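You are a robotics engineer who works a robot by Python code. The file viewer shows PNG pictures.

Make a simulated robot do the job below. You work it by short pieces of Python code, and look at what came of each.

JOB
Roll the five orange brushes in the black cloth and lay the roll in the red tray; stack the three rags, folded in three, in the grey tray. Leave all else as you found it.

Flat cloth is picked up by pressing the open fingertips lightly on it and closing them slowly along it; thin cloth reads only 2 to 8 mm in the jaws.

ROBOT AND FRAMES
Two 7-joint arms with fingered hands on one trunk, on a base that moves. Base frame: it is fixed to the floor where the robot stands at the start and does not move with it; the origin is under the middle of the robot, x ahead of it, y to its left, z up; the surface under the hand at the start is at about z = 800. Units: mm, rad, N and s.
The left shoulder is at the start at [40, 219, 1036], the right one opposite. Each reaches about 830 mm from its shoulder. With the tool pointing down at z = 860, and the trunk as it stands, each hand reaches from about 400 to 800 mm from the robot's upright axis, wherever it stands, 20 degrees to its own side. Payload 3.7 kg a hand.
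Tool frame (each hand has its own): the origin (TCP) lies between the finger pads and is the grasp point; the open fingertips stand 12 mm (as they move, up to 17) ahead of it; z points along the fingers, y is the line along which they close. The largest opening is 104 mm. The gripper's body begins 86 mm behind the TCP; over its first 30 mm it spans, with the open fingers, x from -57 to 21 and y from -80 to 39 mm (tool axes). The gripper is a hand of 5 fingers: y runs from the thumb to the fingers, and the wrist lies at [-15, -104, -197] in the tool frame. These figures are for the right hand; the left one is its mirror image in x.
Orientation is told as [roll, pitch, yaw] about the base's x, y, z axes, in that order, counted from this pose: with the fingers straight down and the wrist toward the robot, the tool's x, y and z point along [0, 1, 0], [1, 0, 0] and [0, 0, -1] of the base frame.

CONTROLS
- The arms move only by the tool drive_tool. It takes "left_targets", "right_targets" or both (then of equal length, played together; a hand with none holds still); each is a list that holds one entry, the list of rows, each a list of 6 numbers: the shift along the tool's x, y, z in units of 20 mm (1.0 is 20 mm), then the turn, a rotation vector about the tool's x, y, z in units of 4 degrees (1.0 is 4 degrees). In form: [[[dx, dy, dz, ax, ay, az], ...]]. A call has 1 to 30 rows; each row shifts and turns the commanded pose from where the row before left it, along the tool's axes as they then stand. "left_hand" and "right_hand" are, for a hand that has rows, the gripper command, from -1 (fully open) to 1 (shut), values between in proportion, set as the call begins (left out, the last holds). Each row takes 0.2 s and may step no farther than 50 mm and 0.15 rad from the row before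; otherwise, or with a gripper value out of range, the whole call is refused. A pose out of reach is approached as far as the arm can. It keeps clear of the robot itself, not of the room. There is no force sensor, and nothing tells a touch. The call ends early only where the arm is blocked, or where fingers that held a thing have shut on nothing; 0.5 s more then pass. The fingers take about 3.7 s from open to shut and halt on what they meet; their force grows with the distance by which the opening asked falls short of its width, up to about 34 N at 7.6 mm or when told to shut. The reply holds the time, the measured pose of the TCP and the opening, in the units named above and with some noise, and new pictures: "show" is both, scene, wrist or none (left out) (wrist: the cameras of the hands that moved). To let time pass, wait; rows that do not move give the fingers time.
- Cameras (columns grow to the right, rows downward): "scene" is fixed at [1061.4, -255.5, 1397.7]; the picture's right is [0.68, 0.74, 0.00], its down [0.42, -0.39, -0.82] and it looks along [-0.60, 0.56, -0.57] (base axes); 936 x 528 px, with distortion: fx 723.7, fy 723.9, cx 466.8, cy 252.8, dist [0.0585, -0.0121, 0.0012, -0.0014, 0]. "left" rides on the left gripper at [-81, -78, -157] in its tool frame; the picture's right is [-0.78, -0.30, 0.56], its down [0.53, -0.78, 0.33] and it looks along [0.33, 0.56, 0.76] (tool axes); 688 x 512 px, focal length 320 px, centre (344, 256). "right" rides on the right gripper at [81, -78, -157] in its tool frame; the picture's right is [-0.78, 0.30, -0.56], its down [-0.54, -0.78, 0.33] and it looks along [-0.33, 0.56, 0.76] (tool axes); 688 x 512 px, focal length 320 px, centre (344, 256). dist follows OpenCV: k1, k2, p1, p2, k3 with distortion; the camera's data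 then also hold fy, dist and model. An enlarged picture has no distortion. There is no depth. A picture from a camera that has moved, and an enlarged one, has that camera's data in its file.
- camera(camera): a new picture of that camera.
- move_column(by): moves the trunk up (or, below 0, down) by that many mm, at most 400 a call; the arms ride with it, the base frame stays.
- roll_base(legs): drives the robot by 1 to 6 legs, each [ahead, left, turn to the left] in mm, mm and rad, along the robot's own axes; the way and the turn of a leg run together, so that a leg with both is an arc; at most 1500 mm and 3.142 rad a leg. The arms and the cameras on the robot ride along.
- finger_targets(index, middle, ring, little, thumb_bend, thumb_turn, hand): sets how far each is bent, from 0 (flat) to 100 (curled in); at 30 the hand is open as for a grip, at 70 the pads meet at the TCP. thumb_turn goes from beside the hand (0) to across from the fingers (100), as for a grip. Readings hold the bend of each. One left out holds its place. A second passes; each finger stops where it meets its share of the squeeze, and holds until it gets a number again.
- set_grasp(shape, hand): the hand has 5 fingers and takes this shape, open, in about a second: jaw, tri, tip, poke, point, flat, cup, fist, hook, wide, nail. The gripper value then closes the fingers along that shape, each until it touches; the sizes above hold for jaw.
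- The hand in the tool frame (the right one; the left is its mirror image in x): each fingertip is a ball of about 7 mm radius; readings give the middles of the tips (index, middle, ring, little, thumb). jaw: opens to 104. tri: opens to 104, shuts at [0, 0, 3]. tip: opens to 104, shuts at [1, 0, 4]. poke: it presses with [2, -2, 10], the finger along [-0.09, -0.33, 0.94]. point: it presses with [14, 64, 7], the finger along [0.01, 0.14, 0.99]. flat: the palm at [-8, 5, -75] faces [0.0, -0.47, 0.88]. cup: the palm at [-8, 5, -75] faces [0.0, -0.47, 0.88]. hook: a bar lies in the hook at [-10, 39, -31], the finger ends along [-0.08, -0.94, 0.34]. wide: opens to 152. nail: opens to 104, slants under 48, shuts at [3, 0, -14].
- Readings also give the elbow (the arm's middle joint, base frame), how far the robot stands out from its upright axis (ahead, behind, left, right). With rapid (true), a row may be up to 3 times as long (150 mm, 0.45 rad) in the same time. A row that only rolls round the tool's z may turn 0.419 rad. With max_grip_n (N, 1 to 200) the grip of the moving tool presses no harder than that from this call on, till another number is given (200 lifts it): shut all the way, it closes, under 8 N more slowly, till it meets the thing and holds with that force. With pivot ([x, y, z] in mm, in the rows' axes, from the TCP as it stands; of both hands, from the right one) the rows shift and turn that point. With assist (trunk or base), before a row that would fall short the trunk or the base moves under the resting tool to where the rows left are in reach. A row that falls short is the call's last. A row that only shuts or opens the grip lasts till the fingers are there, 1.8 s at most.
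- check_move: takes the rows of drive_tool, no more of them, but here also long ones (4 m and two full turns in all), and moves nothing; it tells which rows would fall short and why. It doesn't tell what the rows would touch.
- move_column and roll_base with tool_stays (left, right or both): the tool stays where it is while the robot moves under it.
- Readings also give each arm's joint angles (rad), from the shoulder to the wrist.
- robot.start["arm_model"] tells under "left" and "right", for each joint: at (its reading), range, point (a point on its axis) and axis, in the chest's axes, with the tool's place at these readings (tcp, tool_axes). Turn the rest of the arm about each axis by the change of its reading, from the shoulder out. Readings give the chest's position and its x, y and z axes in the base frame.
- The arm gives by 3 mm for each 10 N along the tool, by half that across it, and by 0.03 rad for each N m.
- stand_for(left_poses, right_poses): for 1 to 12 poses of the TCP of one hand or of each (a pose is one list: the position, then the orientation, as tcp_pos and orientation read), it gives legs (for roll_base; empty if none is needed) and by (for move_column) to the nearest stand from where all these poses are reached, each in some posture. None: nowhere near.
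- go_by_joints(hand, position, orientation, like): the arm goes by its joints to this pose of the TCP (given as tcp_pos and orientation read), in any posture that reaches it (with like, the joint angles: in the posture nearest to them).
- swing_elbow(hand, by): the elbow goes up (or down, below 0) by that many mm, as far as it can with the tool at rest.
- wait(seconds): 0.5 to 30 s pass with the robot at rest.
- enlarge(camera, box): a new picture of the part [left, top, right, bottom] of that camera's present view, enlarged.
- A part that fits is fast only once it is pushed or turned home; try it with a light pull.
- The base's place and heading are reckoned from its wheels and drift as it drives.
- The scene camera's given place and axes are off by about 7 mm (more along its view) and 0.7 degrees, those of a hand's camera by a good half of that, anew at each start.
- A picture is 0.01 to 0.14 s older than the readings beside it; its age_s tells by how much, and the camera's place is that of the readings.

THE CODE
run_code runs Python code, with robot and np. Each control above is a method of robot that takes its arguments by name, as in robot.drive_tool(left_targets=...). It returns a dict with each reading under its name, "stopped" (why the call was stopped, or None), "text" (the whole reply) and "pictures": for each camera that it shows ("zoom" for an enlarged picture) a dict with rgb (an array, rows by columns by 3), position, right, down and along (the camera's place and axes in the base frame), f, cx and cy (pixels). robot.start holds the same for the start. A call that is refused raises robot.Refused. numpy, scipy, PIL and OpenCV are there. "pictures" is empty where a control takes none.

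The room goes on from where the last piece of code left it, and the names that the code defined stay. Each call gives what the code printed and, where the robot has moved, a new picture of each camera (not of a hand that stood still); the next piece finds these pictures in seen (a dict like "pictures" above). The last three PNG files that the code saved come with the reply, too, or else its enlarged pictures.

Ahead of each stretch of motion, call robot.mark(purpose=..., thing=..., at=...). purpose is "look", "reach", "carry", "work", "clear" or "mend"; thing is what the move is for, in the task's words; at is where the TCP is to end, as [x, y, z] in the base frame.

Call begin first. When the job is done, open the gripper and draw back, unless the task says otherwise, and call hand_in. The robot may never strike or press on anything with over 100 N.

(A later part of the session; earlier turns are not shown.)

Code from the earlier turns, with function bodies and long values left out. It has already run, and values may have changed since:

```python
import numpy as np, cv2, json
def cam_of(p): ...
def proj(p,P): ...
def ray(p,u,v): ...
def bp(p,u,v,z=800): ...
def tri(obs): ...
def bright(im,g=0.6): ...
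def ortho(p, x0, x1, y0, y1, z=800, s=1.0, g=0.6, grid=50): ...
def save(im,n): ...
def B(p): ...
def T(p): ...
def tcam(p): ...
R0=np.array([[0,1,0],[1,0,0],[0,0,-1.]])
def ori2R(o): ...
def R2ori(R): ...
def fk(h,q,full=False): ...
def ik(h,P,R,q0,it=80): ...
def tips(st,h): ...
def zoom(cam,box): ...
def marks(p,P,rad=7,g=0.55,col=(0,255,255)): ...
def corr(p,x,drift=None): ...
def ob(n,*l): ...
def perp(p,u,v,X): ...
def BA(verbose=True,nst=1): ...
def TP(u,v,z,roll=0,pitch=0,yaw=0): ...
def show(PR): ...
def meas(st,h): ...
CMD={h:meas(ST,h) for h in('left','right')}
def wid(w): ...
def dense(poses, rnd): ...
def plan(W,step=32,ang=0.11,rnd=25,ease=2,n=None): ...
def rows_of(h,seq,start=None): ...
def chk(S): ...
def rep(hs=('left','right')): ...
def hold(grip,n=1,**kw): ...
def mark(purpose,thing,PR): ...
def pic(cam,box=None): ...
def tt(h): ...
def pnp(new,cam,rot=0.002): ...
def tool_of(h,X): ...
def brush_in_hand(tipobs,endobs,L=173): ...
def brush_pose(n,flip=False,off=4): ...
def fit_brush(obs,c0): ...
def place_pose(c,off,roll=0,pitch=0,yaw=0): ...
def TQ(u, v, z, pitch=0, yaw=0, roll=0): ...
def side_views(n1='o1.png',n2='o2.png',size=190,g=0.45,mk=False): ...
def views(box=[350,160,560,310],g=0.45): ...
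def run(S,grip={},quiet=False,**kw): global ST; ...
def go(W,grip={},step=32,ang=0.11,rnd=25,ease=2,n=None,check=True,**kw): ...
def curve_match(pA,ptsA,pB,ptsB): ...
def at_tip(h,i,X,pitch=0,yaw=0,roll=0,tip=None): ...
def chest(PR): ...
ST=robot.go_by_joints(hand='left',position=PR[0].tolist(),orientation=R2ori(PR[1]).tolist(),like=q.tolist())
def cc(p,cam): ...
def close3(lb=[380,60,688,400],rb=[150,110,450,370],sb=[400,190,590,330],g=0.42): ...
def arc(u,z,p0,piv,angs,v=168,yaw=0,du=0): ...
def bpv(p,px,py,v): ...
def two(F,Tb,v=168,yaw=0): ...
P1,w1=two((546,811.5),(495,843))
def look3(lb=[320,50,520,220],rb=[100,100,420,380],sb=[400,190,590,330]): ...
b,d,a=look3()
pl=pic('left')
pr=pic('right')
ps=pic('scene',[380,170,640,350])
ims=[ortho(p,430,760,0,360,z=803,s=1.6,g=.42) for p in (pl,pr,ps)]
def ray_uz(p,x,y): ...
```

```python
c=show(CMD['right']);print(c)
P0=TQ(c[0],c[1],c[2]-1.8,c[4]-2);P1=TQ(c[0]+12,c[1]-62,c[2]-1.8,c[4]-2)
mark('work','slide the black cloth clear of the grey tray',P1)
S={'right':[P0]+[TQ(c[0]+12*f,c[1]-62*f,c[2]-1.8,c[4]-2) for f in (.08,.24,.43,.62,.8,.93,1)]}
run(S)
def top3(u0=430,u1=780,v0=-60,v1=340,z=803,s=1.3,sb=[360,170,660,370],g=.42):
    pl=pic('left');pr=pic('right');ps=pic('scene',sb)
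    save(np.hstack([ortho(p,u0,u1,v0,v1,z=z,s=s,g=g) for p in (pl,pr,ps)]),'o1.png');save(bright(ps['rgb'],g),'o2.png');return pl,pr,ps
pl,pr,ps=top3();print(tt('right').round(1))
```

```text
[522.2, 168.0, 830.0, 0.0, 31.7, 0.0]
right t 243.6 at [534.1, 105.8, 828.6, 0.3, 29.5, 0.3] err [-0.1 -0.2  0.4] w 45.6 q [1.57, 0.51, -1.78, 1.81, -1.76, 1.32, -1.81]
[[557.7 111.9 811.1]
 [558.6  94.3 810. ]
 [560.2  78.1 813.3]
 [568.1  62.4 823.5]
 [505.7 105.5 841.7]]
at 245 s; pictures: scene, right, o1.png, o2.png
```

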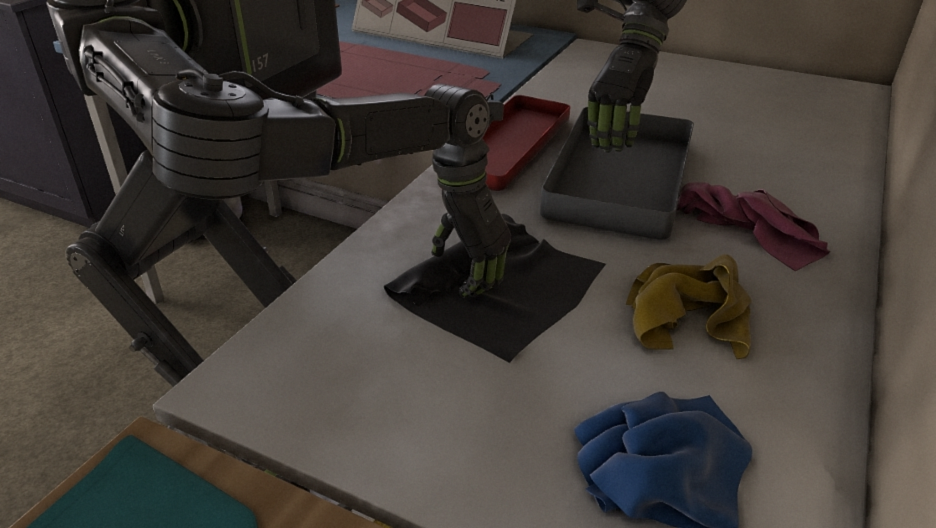

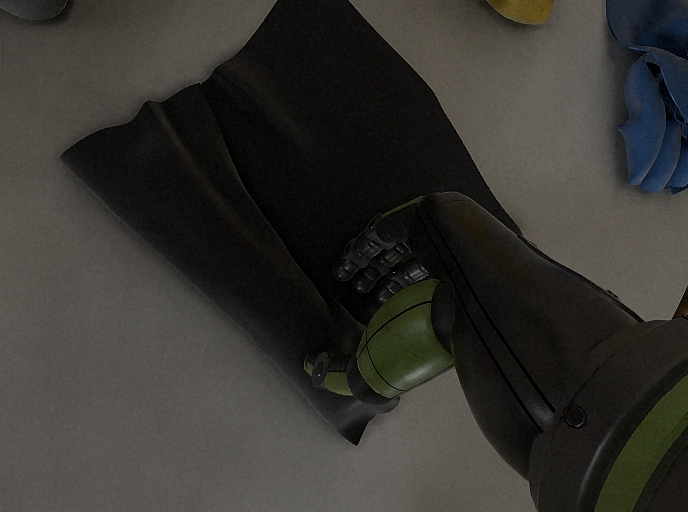

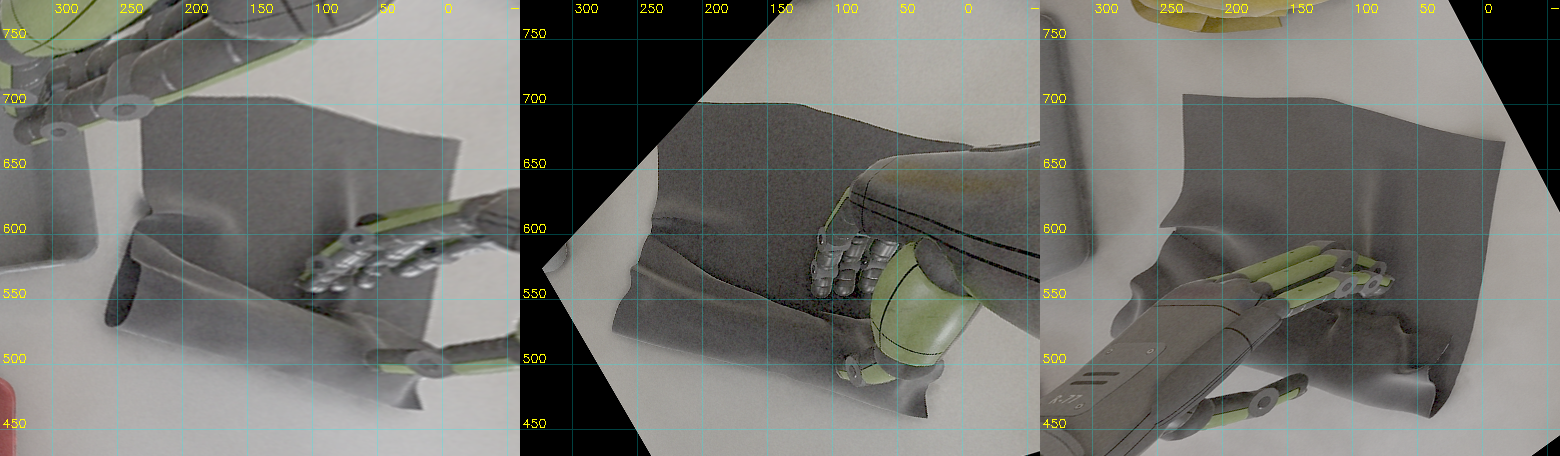

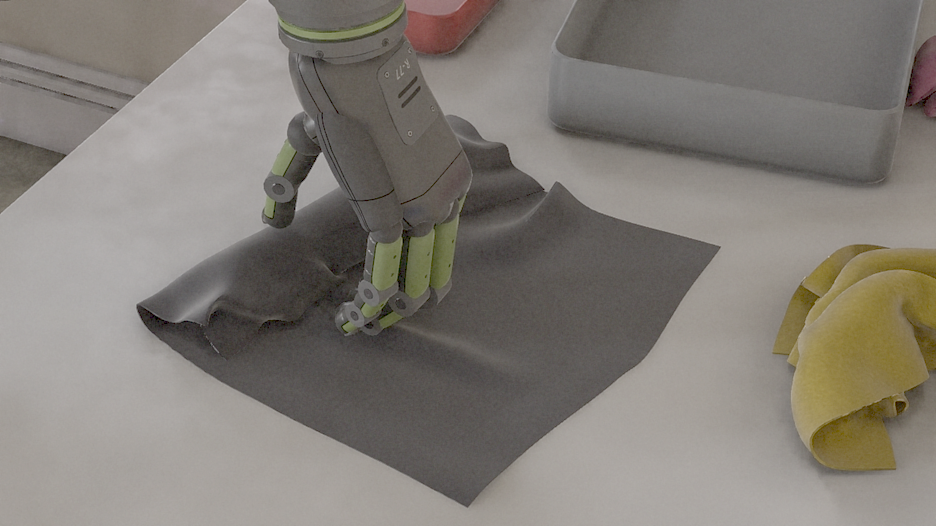

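```python
def pinch_pose(h,mid,yaw,z,w=30,pitch=0):
    y=np.array([np.cos(np.radians(yaw)),np.sin(np.radians(yaw))]);l=np.array([-y[1],y[0]])
    c=np.array(mid)-(w/2+7)*y+(11 if h=='right' else -11)*l
    return TP(c[0],c[1],z,0,pitch,yaw)
PRr=pinch_pose('right',(668.5,4),6,824);PLl=pinch_pose('left',(699,214),-14,824);print(show(PRr),show(PLl))
r=show(PRr);l=show(PLl)
WR=[TP(545,100,862,0,24,0),TP(r[0]-5,r[1]+3,862,0,3,6),PRr]
WL=[TP(655,300,912,0,0,-60),TP(l[0],l[1]+5,890,0,0,-17),PLl]
mark('reach','far corners of the black cloth',PRr)
go({'left':WL,'right':WR},{'left':30,'right':30},max_grip_n=20)
pl,pr,ps=top3(600,760,-60,280,s=1.5)
for h in('left','right'):print(h,tt(h).round(1))
side_views('o3.png','o2.png',size=170)
```

```text
[645.5, 12.6, 824.0, 0.0, 0.0, 6.0] [675.0, 208.6, 824.0, 0.0, 0.0, -14.0]
left t 249.8 at [675.5, 208.9, 824.5, -0.1, 0.2, -14.1] err [0.5 0.2 0.5] w 30.1 q [1.57, 0.41, -1.86, 1.61, 0.92, -0.98, 1.25]
right t 249.8 at [645.3, 12.9, 824.9, -0.1, 0.1, 6.1] err [-0.2  0.2  0.9] w 30.4 q [1.55, 0.78, -1.85, 1.87, -2.31, 1.01, -1.88]
left [[694.8 198.  820.3]
 [699.  214.  820.6]
 [704.2 228.9 824.2]
 [709.3 243.6 836.3]
 [652.4 214.7 821.5]]
right [[666.8  20.5 820.7]
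 [668.6   4.6 821.8]
 [671.3 -12.4 824.5]
 [673.8 -25.6 836.6]
 [623.9  10.4 821.9]]
at 250 s; pictures: scene, right, left, o1.png, o3.png, o2.png
```

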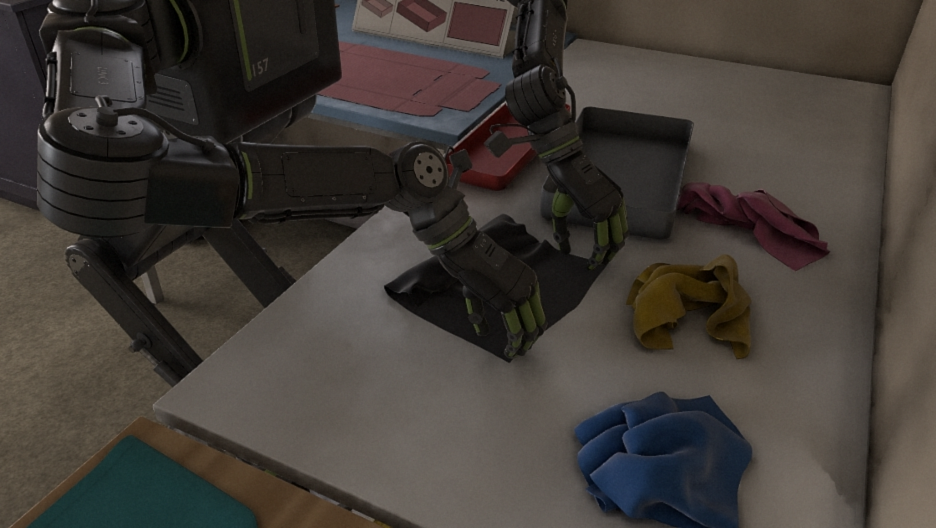

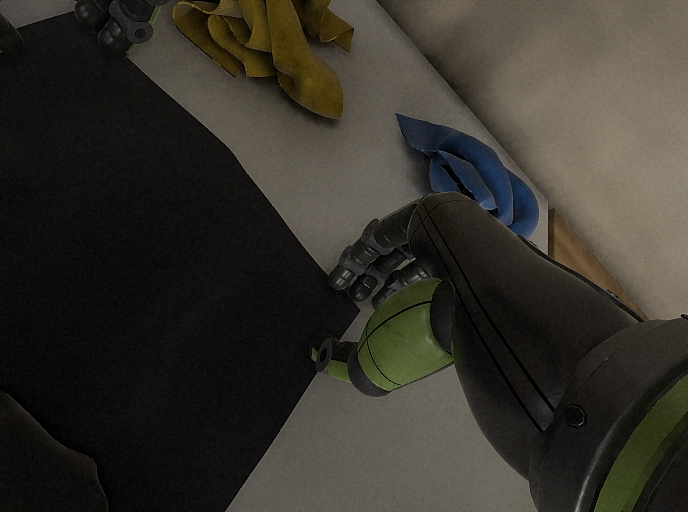

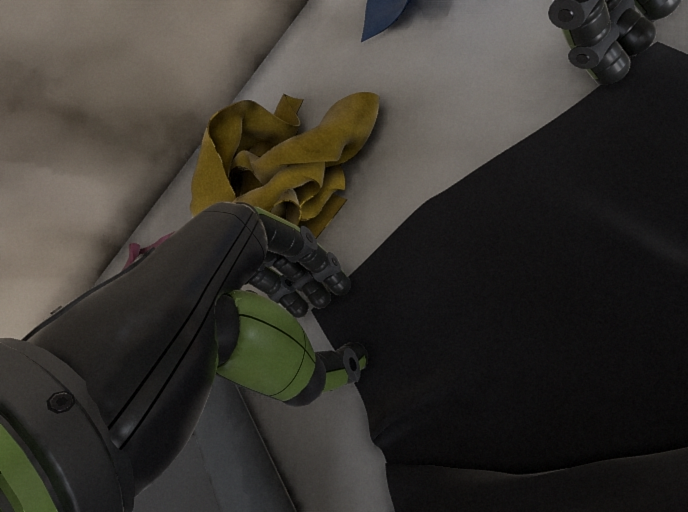

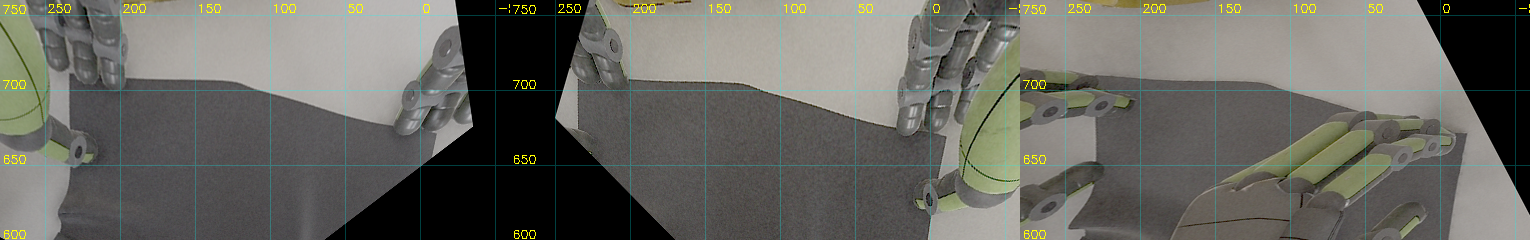

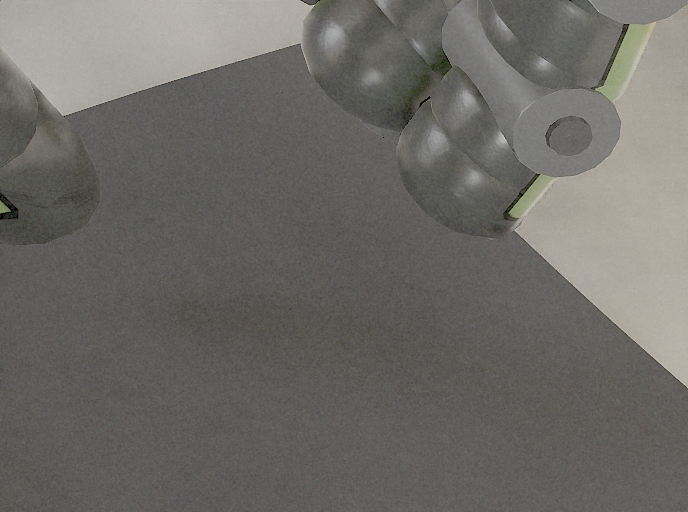

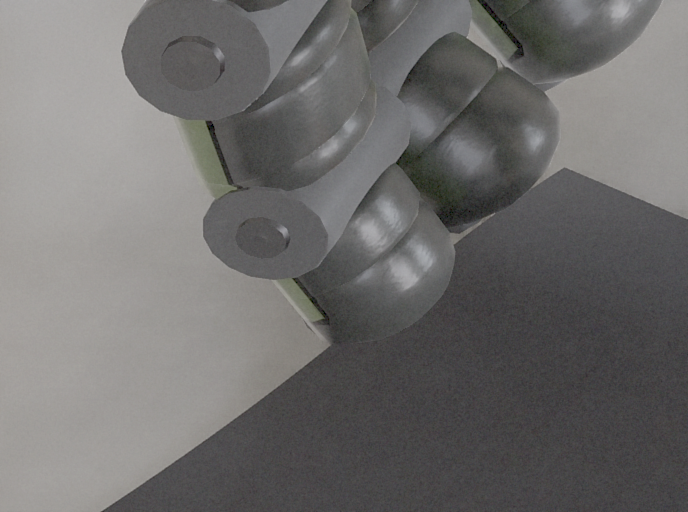

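```python
def shift(PR,du=0,dv=0,dz=0): return (PR[0]+B([du,dv,0])-B([0,0,0])+np.array([0,0,dz]),PR[1])
def along(PR,dy=0,dz=0):
    y=PR[1][:,1].copy();y[2]=0;y/=np.linalg.norm(y);return (PR[0]+dy*y+np.array([0,0,dz]),PR[1])
R0=pinch_pose('right',(667,7),6,812.3,pitch=-1.5);L0=pinch_pose('left',(700,215),-14,812.3,pitch=-1.5)
mark('reach','far corners of the black cloth',R0)
go({'left':[L0],'right':[R0]},n=2,ease=0)
for h in('left','right'):print(h,tt(h).round(1))
```

```text
Traceback (most recent call last):
  File "code96", line 4, in <module>
    R0=pinch_pose('right',(667,7),6,812.3,pitch=-1.5);L0=pinch_pose('left',(700,215),-14,812.3,pitch=-1.5)
                                                         ~~~~~~~~~~^^^^^^^^^^^^^^^^^^^^^^^^^^^^^^^^^^^^^^^
  File "code95", line 4, in pinch_pose
    return TP(c[0],c[1],z,0,pitch,yaw)
  File "code10", line 4, in TP
    return (B([u,v,z]),RT@ori2R(np.radians([roll,pitch,yaw])))
                          ~~~~~^^^^^^^^^^^^^^^^^^^^^^^^^^^^^^
  File "code4", line 6, in ori2R
    def ori2R(o): return Rot.from_euler('xyz',o).as_matrix()@R0
                         ~~~~~~~~~~~~~~~~~~~~~~~~~~~~~~~~~~~^~~
ValueError: setting an array element with a sequence. The requested array has an inhomogeneous shape after 2 dimensions. The detected shape was (2, 3) + inhomogeneous part.
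at 250 s; pictures: none, as the robot has not moved
```

```python
R0=np.array([[0,1,0],[1,0,0],[0,0,-1]],float)
import types,builtins
used=set()
for k,f in list(globals().items()):
    if isinstance(f,types.FunctionType):
        used|={n for n in f.__code__.co_names if n in globals() and not isinstance(globals()[n],(types.FunctionType,types.ModuleType))}
print(used)
print(show(meas(ST,'right')))
pR=pinch_pose('right',(667,7),6,812.3,pitch=-1.5);pL=pinch_pose('left',(700,215),-14,812.3,pitch=-1.5)
mark('reach','far corners of the black cloth',pR)
go({'left':[pL],'right':[pR]},n=2,ease=0)
for h in('left','right'):print(h,tt(h).round(1))
```

```text
{'CAL', 'RT', 'robot', 'ST', 'x', 'AM', 'R0', 'OB', 'DR', 'CMD', 'PT', 'Rot'}
[645.3, 12.9, 824.9, -0.1, 0.1, 6.1]
left t 250.6 at [676.3, 209.7, 815.2, 0.2, -1.5, -14.1] err [0.3 0.1 2.9] w 30.4 q [1.54, 0.41, -1.87, 1.62, 0.85, -0.96, 1.28]
right t 250.6 at [643.7, 16.1, 816.0, 0.0, -1.5, 6.1] err [-0.2  0.5  3.7] w 30.7 q [1.52, 0.78, -1.85, 1.88, -2.38, 1.0, -1.84]
left [[695.8 198.9 811.6]
 [700.  214.8 812. ]
 [705.1 229.7 815.7]
 [709.8 244.5 828. ]
 [653.3 215.5 811.5]]
right [[665.3  23.7 812.5]
 [667.1   7.8 813.5]
 [669.7  -9.2 816.2]
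 [671.8 -22.4 828.3]
 [622.6  12.2 811.8]]
at 251 s; pictures: scene, right, left
```

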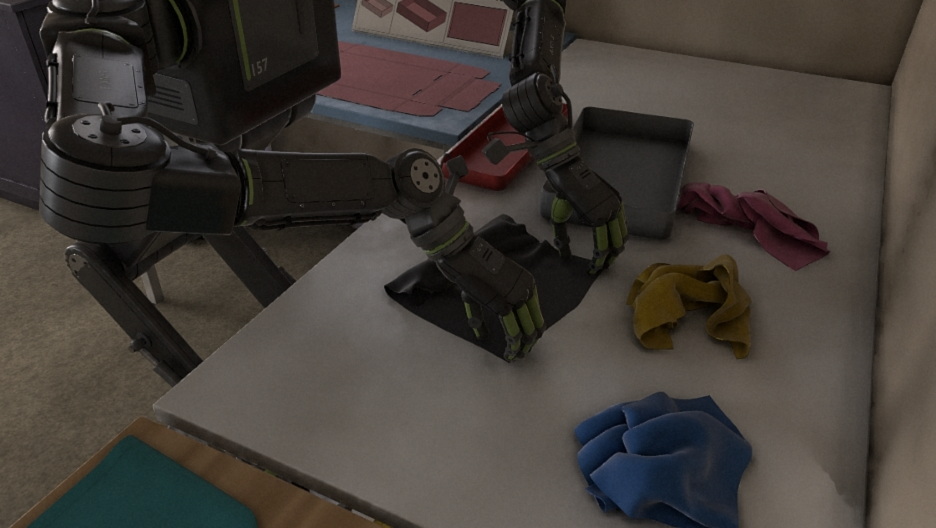

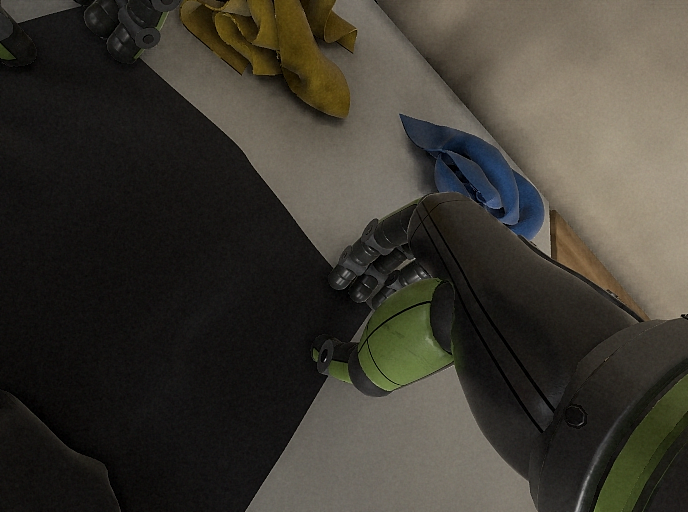

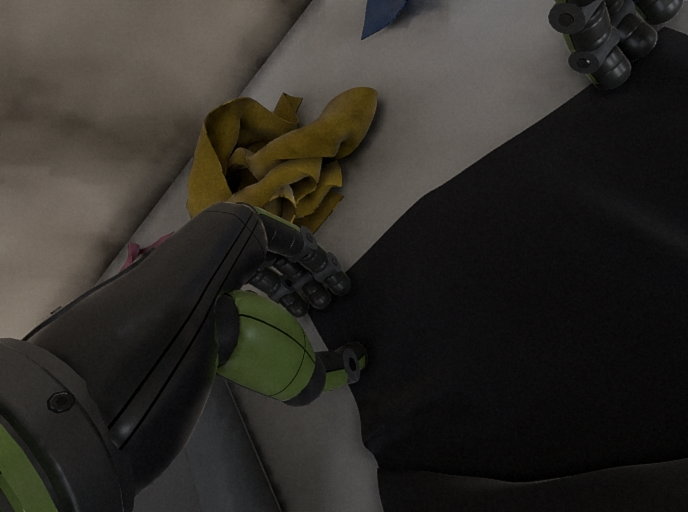

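```python
mark('reach','far corners of the black cloth',along(pR,-11))
fr=[.1,.3,.5,.7,.9,1,1]
run({'left':[along(pL,-11*f) for f in fr],'right':[along(pR,-11*f,0.5) for f in fr]},{'left':0,'right':0},max_grip_n=20)
side_views('o1.png','o2.png',size=200)
a=pic('scene',[440,200,660,380]);save(bright(a['rgb'],.42),'o3.png')
```

```text
left t 252.7 at [665.5, 211.9, 816.0, 0.1, -1.5, -14.1] err [ 0.2 -0.4  3.7] w 0.0 q [1.54, 0.44, -1.87, 1.67, 0.83, -0.98, 1.31]
right t 252.7 at [632.8, 15.6, 815.9, 0.1, -1.5, 6.0] err [-0.2  1.1  3.1] w 0.0 q [1.52, 0.8, -1.85, 1.92, -2.4, 1.02, -1.82]
at 254 s; pictures: scene, right, left, o1.png, o2.png, o3.png
```

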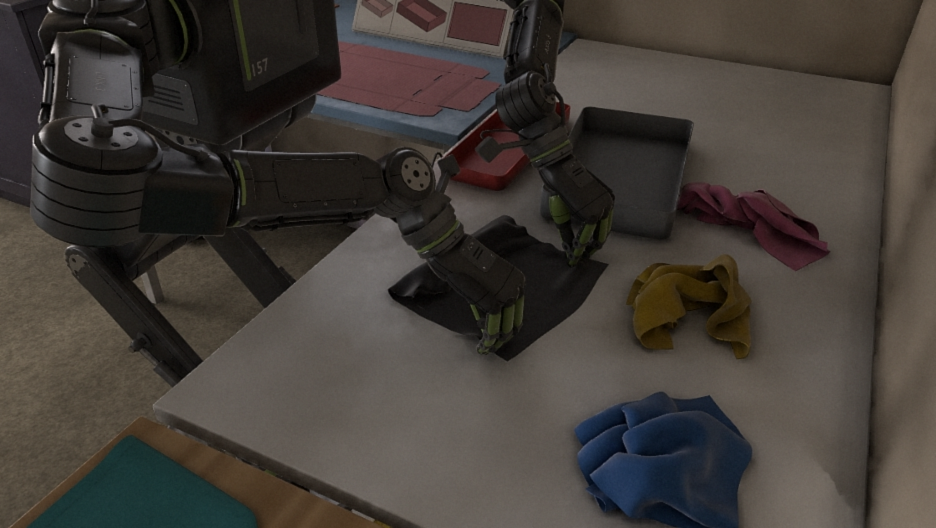

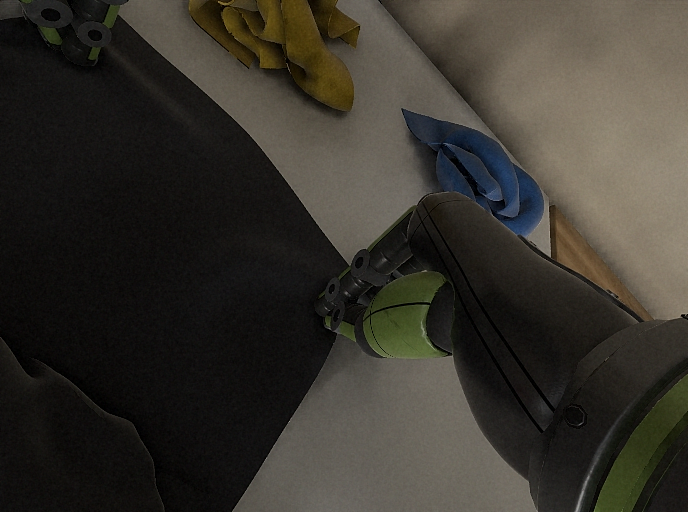

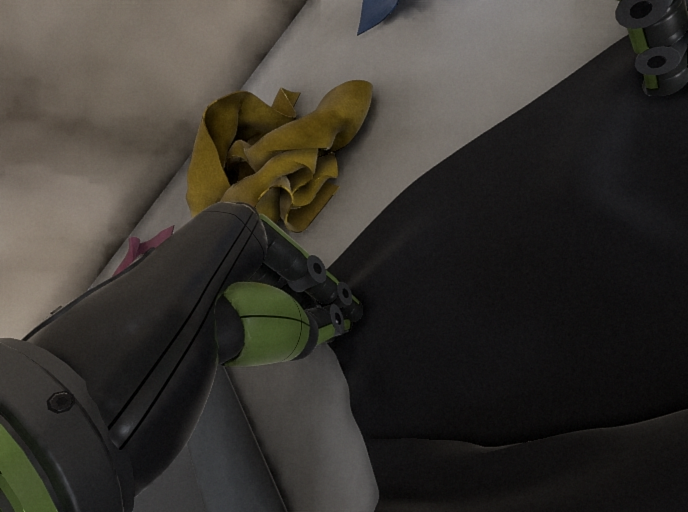

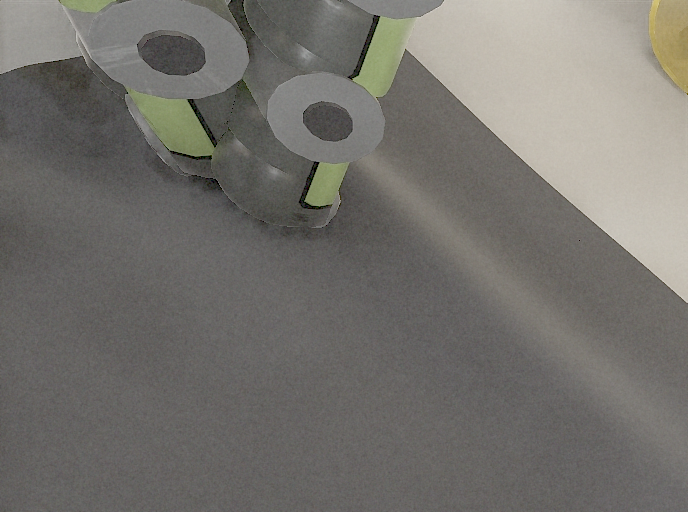

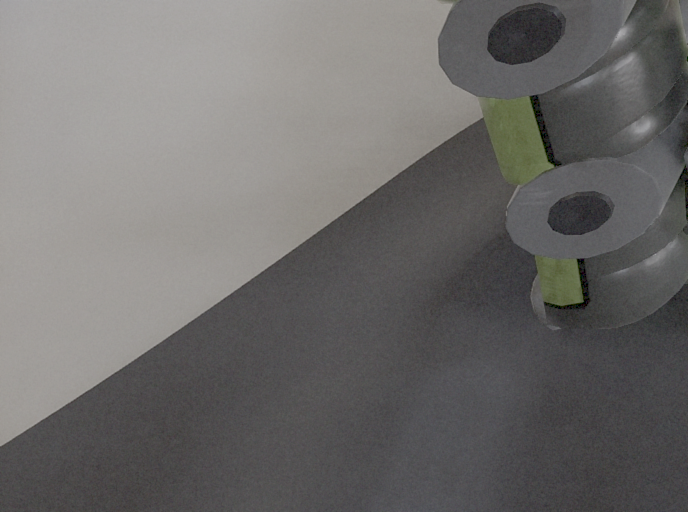

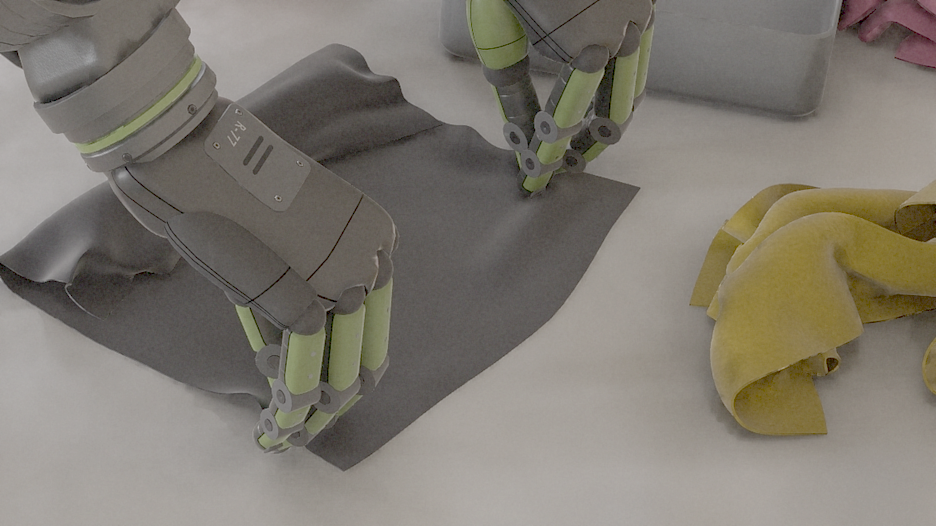

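```python
pl=pic('left');pr=pic('right');ps=pic('scene',[360,170,660,400])
print('corners',bp(a,345,468,803).round(1),bp(a,640,187,803).round(1))
pR=pinch_pose('right',(666,8),6,812.6,pitch=3.5);pL=pinch_pose('left',(702,215),-14,812.4,pitch=3.5)
mark('mend','far corners of the black cloth',pR)
SR=[along(pR,-10,10),along(pR,-7,13),along(pR,-4,13),along(pR,-1,12),along(pR,0,10),along(pR,0,9)]
SL=[along(pL,-10,10),along(pL,-7,13),along(pL,-4,13),along(pL,-1,12),along(pL,0,10),along(pL,0,9)]
run({'left':SL,'right':SR},{'left':30,'right':30})
pl,pr,ps=top3(600,760,-60,280,s=1.5)
for h in('left','right'):print(h,tt(h).round(1))
```

```text
corners [667.5 -14.4 803. ] [711.8 231.5 803. ]
left t 255.4 at [678.4, 210.2, 822.1, -0.0, 3.4, -14.1] err [0.4 0.5 0.7] w 29.1 q [1.58, 0.38, -1.88, 1.55, 1.02, -0.96, 1.18]
right t 255.4 at [642.5, 17.0, 822.8, 0.1, 3.5, 6.0] err [-0.5  0.4  1.2] w 27.9 q [1.57, 0.76, -1.86, 1.83, -2.22, 1.02, -1.92]
left [[698.8 198.8 816.4]
 [702.4 216.  816.9]
 [706.5 231.5 821.4]
 [713.5 244.6 832.4]
 [656.8 216.5 820.6]]
right [[662.6  25.8 817.5]
 [665.9   7.8 817.2]
 [667.4  -8.1 821.6]
 [672.  -23.2 833.4]
 [619.   14.8 821.1]]
at 255 s; pictures: scene, right, left, o1.png, o2.png
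```

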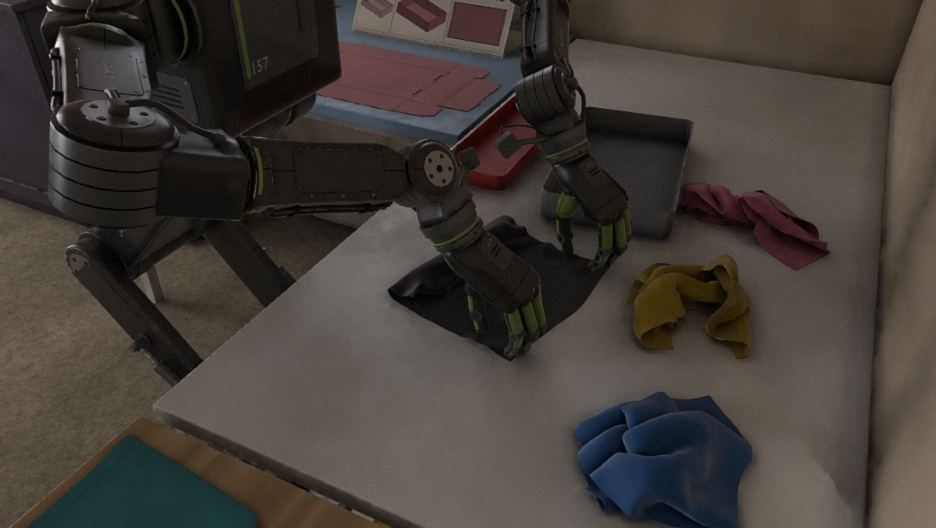

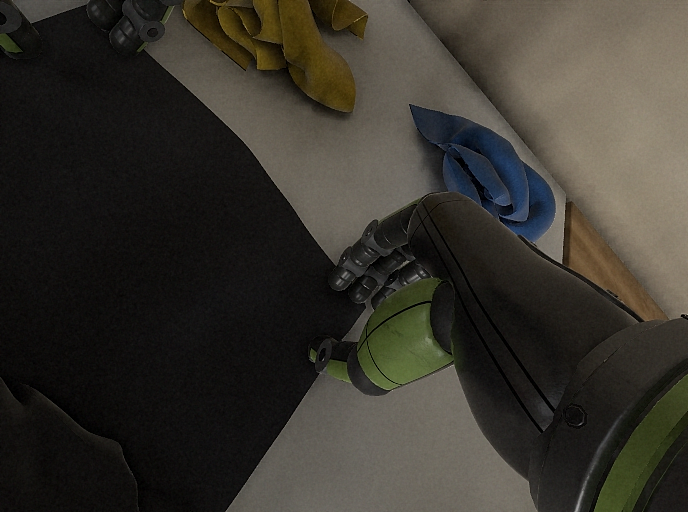

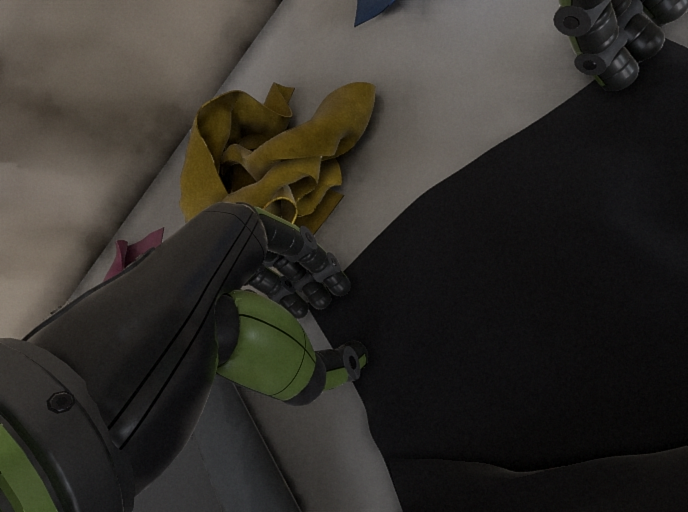

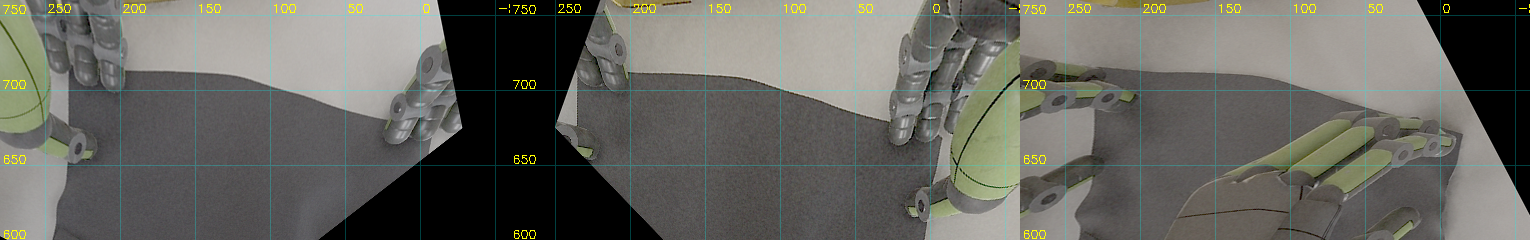

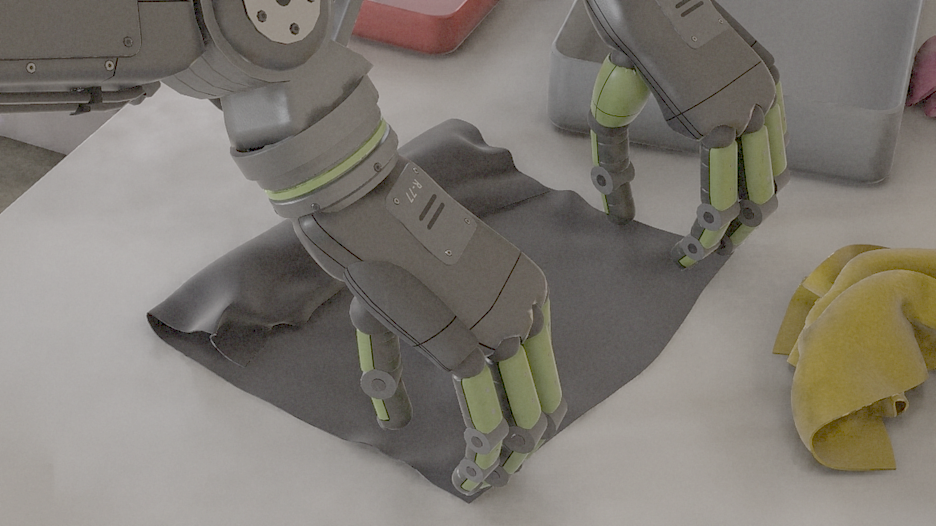

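```python
def pp(h,mid,yaw,z,f,back=11,p0=3.5,p1=6.5): return along(pinch_pose(h,mid,yaw,z,pitch=p0+(p1-p0)*f),-back*f)
aR=('right',(668,8),6,812.3);aL=('left',(706,215),-14,812.0)
mark('mend','far corners of the black cloth',pp(*aR,1))
go({'left':[pp(*aL,0)],'right':[pp(*aR,0)]},n=2,ease=0)
for h in('left','right'):print(h,tt(h).round(1))
fr=[.1,.3,.5,.7,.9,1,1]
run({'left':[pp(*aL,f) for f in fr],'right':[pp(*aR,f) for f in fr]},{'left':0,'right':0},max_grip_n=20)
side_views('o1.png','o2.png',size=200)
a=pic('scene',[440,200,660,380]);save(bright(a['rgb'],.42),'o3.png')
for h in('left','right'):print(h,tt(h).round(1))
```

```text
left t 256.3 at [682.6, 209.2, 816.0, -0.1, 3.1, -14.2] err [ 0.6 -0.5  4. ] w 29.1 q [1.57, 0.37, -1.88, 1.52, 1.01, -0.94, 1.17]
right t 256.3 at [645.1, 17.1, 816.9, 0.2, 3.1, 5.9] err [0.1 0.5 4.6] w 27.9 q [1.55, 0.75, -1.86, 1.81, -2.24, 1.0, -1.92]
left [[700.3 198.3 810.8]
 [705.  214.2 811.3]
 [710.8 230.5 815.4]
 [717.7 243.6 826.3]
 [661.  215.5 814.4]]
right [[664.9  25.9 811.6]
 [668.6   7.9 811.4]
 [669.9  -8.1 815.8]
 [674.5 -23.1 827.6]
 [621.6  15.  815.1]]
left t 258.4 at [672.5, 211.5, 815.8, -0.2, 6.3, -14.2] err [ 1.2 -0.8  3.8] w 0.0 q [1.57, 0.38, -1.87, 1.52, 1.08, -0.97, 1.12]
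right t 258.4 at [635.3, 17.7, 817.3, 0.3, 6.1, 6.1] err [1.2 2.2 5. ] w 0.0 q [1.56, 0.75, -1.86, 1.82, -2.17, 1.02, -1.95]
left [[673.2 205.  811.6]
 [676.1 222.4 811.5]
 [679.2 238.3 815.5]
 [685.5 252.  827.4]
 [665.4 213.2 811.2]]
right [[637.7  25.3 811.9]
 [639.3   4.8 812.7]
 [637.8  -9.  816.9]
 [643.7 -24.  829. ]
 [627.2  16.5 814.5]]
at 260 s; pictures: scene, right, left, o1.png, o2.png, o3.png
```

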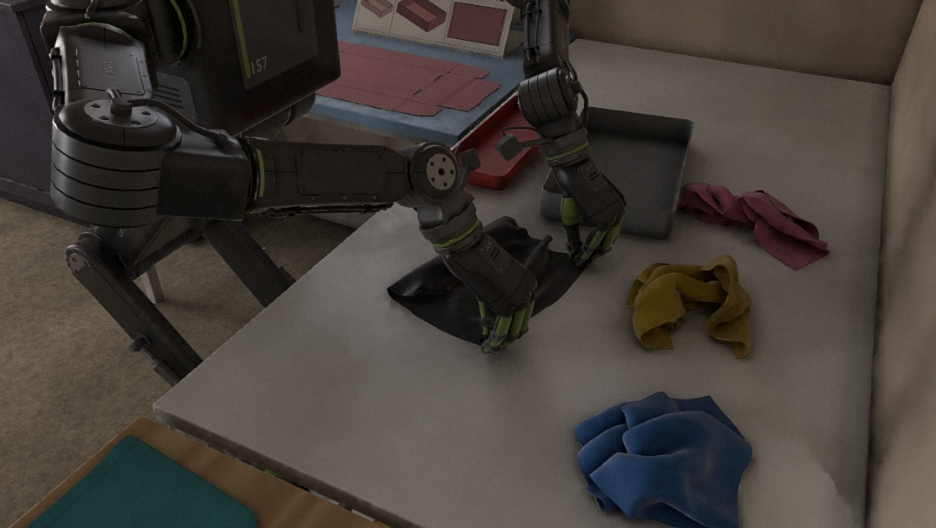

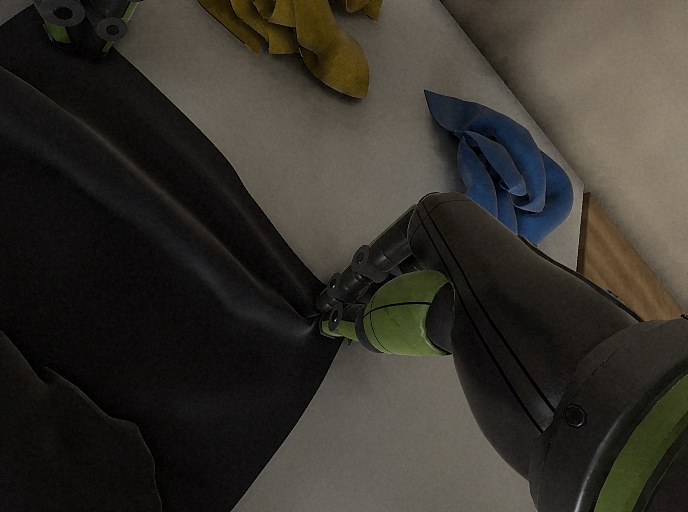

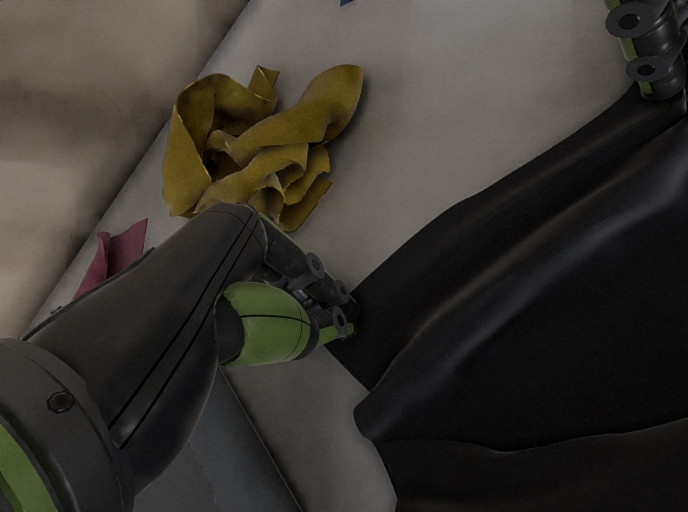

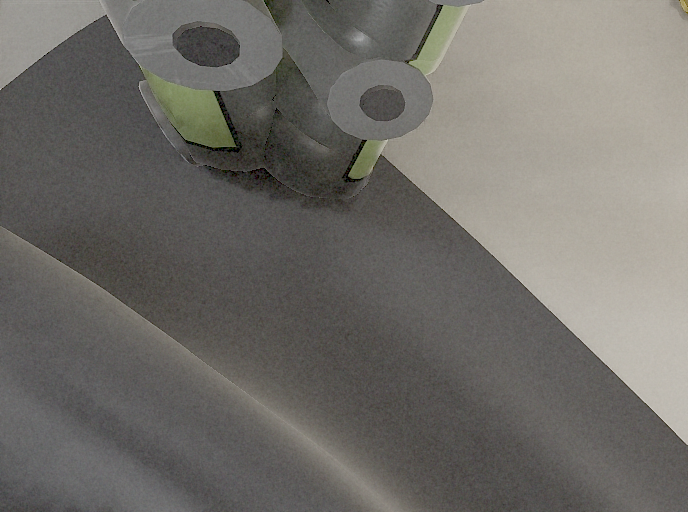

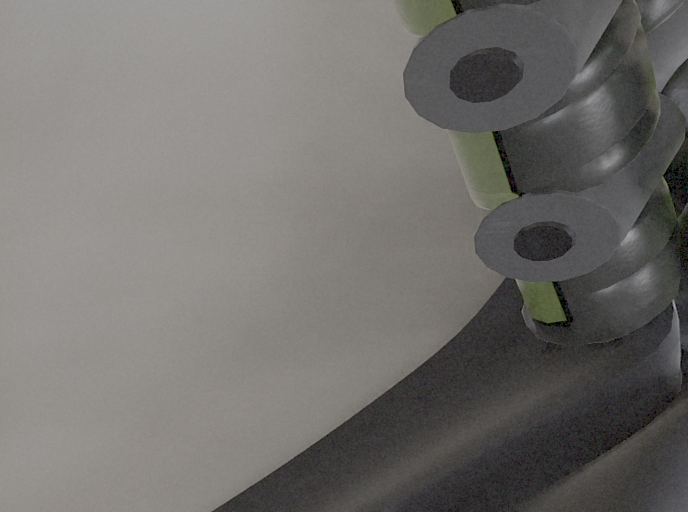

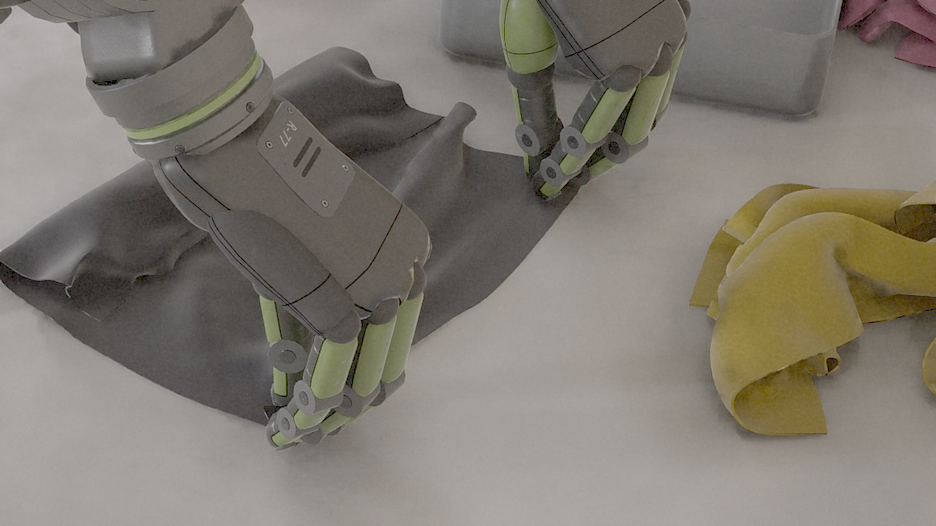

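```python
cl=show(CMD['left']);print(cl)
def Lp(dy,p,z=812.0): return along(TP(cl[0],cl[1],z,0,p,-14),dy)
mark('mend','far corners of the black cloth',Lp(4,1.2))
run({'left':[Lp(0,8,813),Lp(1,7,813),Lp(2,6,813),Lp(3,5,813),Lp(4,4,813),Lp(4,3,812.5),Lp(4,1.2,811.5)]},{'left':33})
pl,pr,ps=top3(560,760,-60,280,s=1.5);print(tt('left').round(1))
```

```text
[671.3, 212.3, 812.0, 0.0, 6.5, -14.0]
left t 262.7 at [675.9, 209.9, 816.1, -0.4, 1.0, -14.1] err [ 0.8 -1.5  4.6] w 36.9 q [1.56, 0.4, -1.88, 1.58, 0.93, -0.95, 1.24]
[[701.3 196.8 812. ]
 [703.5 214.7 811.6]
 [705.  231.  814.9]
 [710.7 245.6 827.6]
 [652.3 215.8 813.4]]
at 263 s; pictures: scene, left, o1.png, o2.png
```

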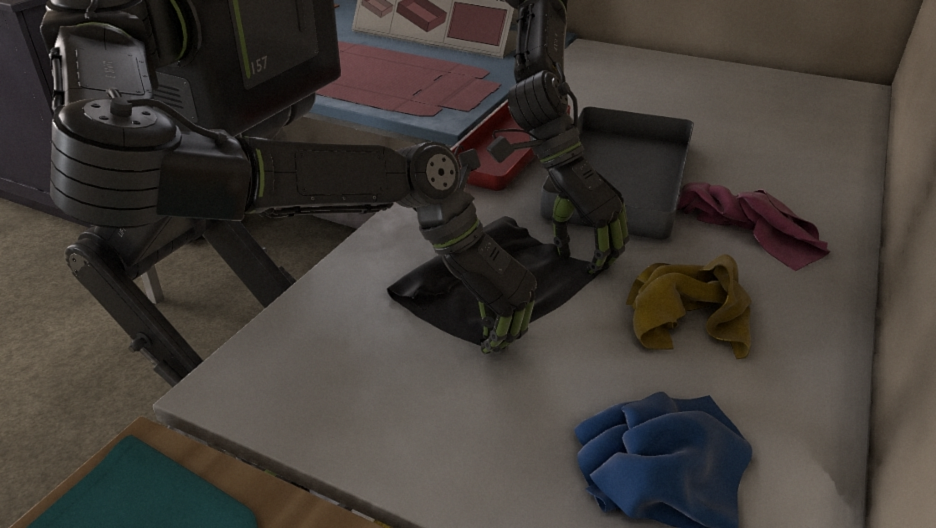

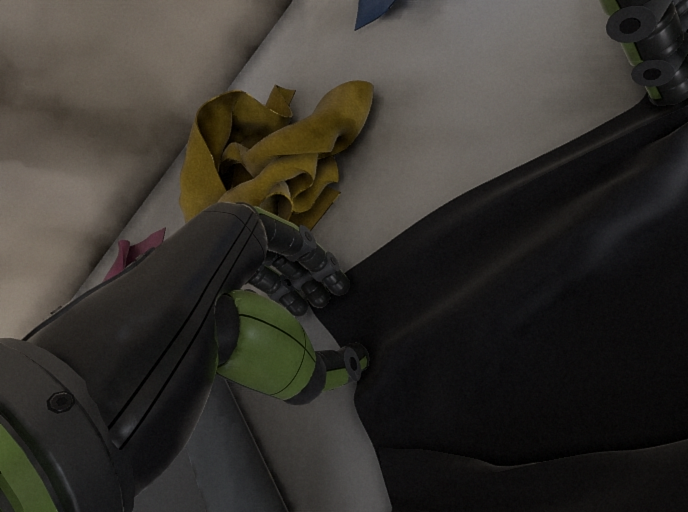

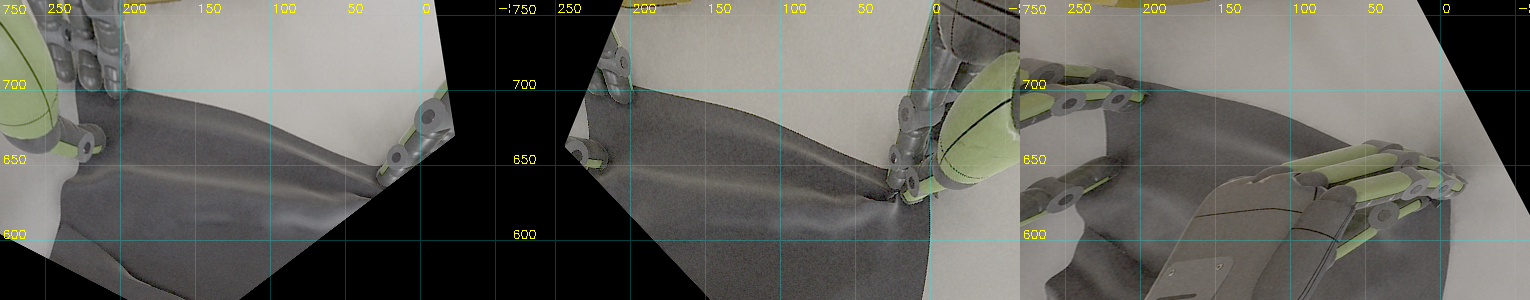

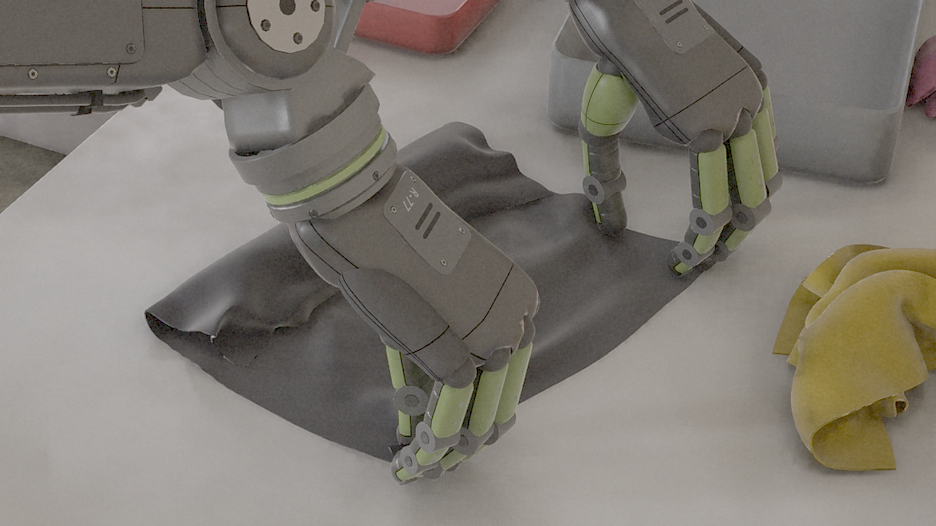

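```python
mark('mend','far corners of the black cloth',Lp(-6,1))
run({'left':[Lp(3,0.3,811.5),Lp(1.5,-0.3,811.5),Lp(0,-0.5,811.5),Lp(-2,-0.3,811.5),Lp(-4,0,811.5),Lp(-5.5,0.5,811.5),Lp(-6,1,811.8),Lp(-6,1,812)]},{'left':0},max_grip_n=20)
side_views('o1.png','o2.png',size=200)
a=pic('scene',[440,200,660,380]);save(bright(a['rgb'],.42),'o3.png')
for h in('left','right'):print(h,tt(h).round(1))
```

```text
left t 265.5 at [666.0, 212.7, 815.9, -0.2, 0.8, -14.1] err [ 0.5 -1.   3.9] w 0.0 q [1.55, 0.42, -1.88, 1.64, 0.9, -0.97, 1.27]
left [[668.4 206.3 811.4]
 [671.  222.5 812.7]
 [672.7 238.9 814.7]
 [678.3 253.  829. ]
 [666.3 213.8 813.3]]
right [[635.8  24.2 813.4]
 [638.7   4.2 811.6]
 [637.2  -9.2 816.7]
 [643.1 -24.2 828.8]
 [630.4  16.1 813.8]]
at 267 s; pictures: scene, left, o1.png, o2.png, o3.png
```

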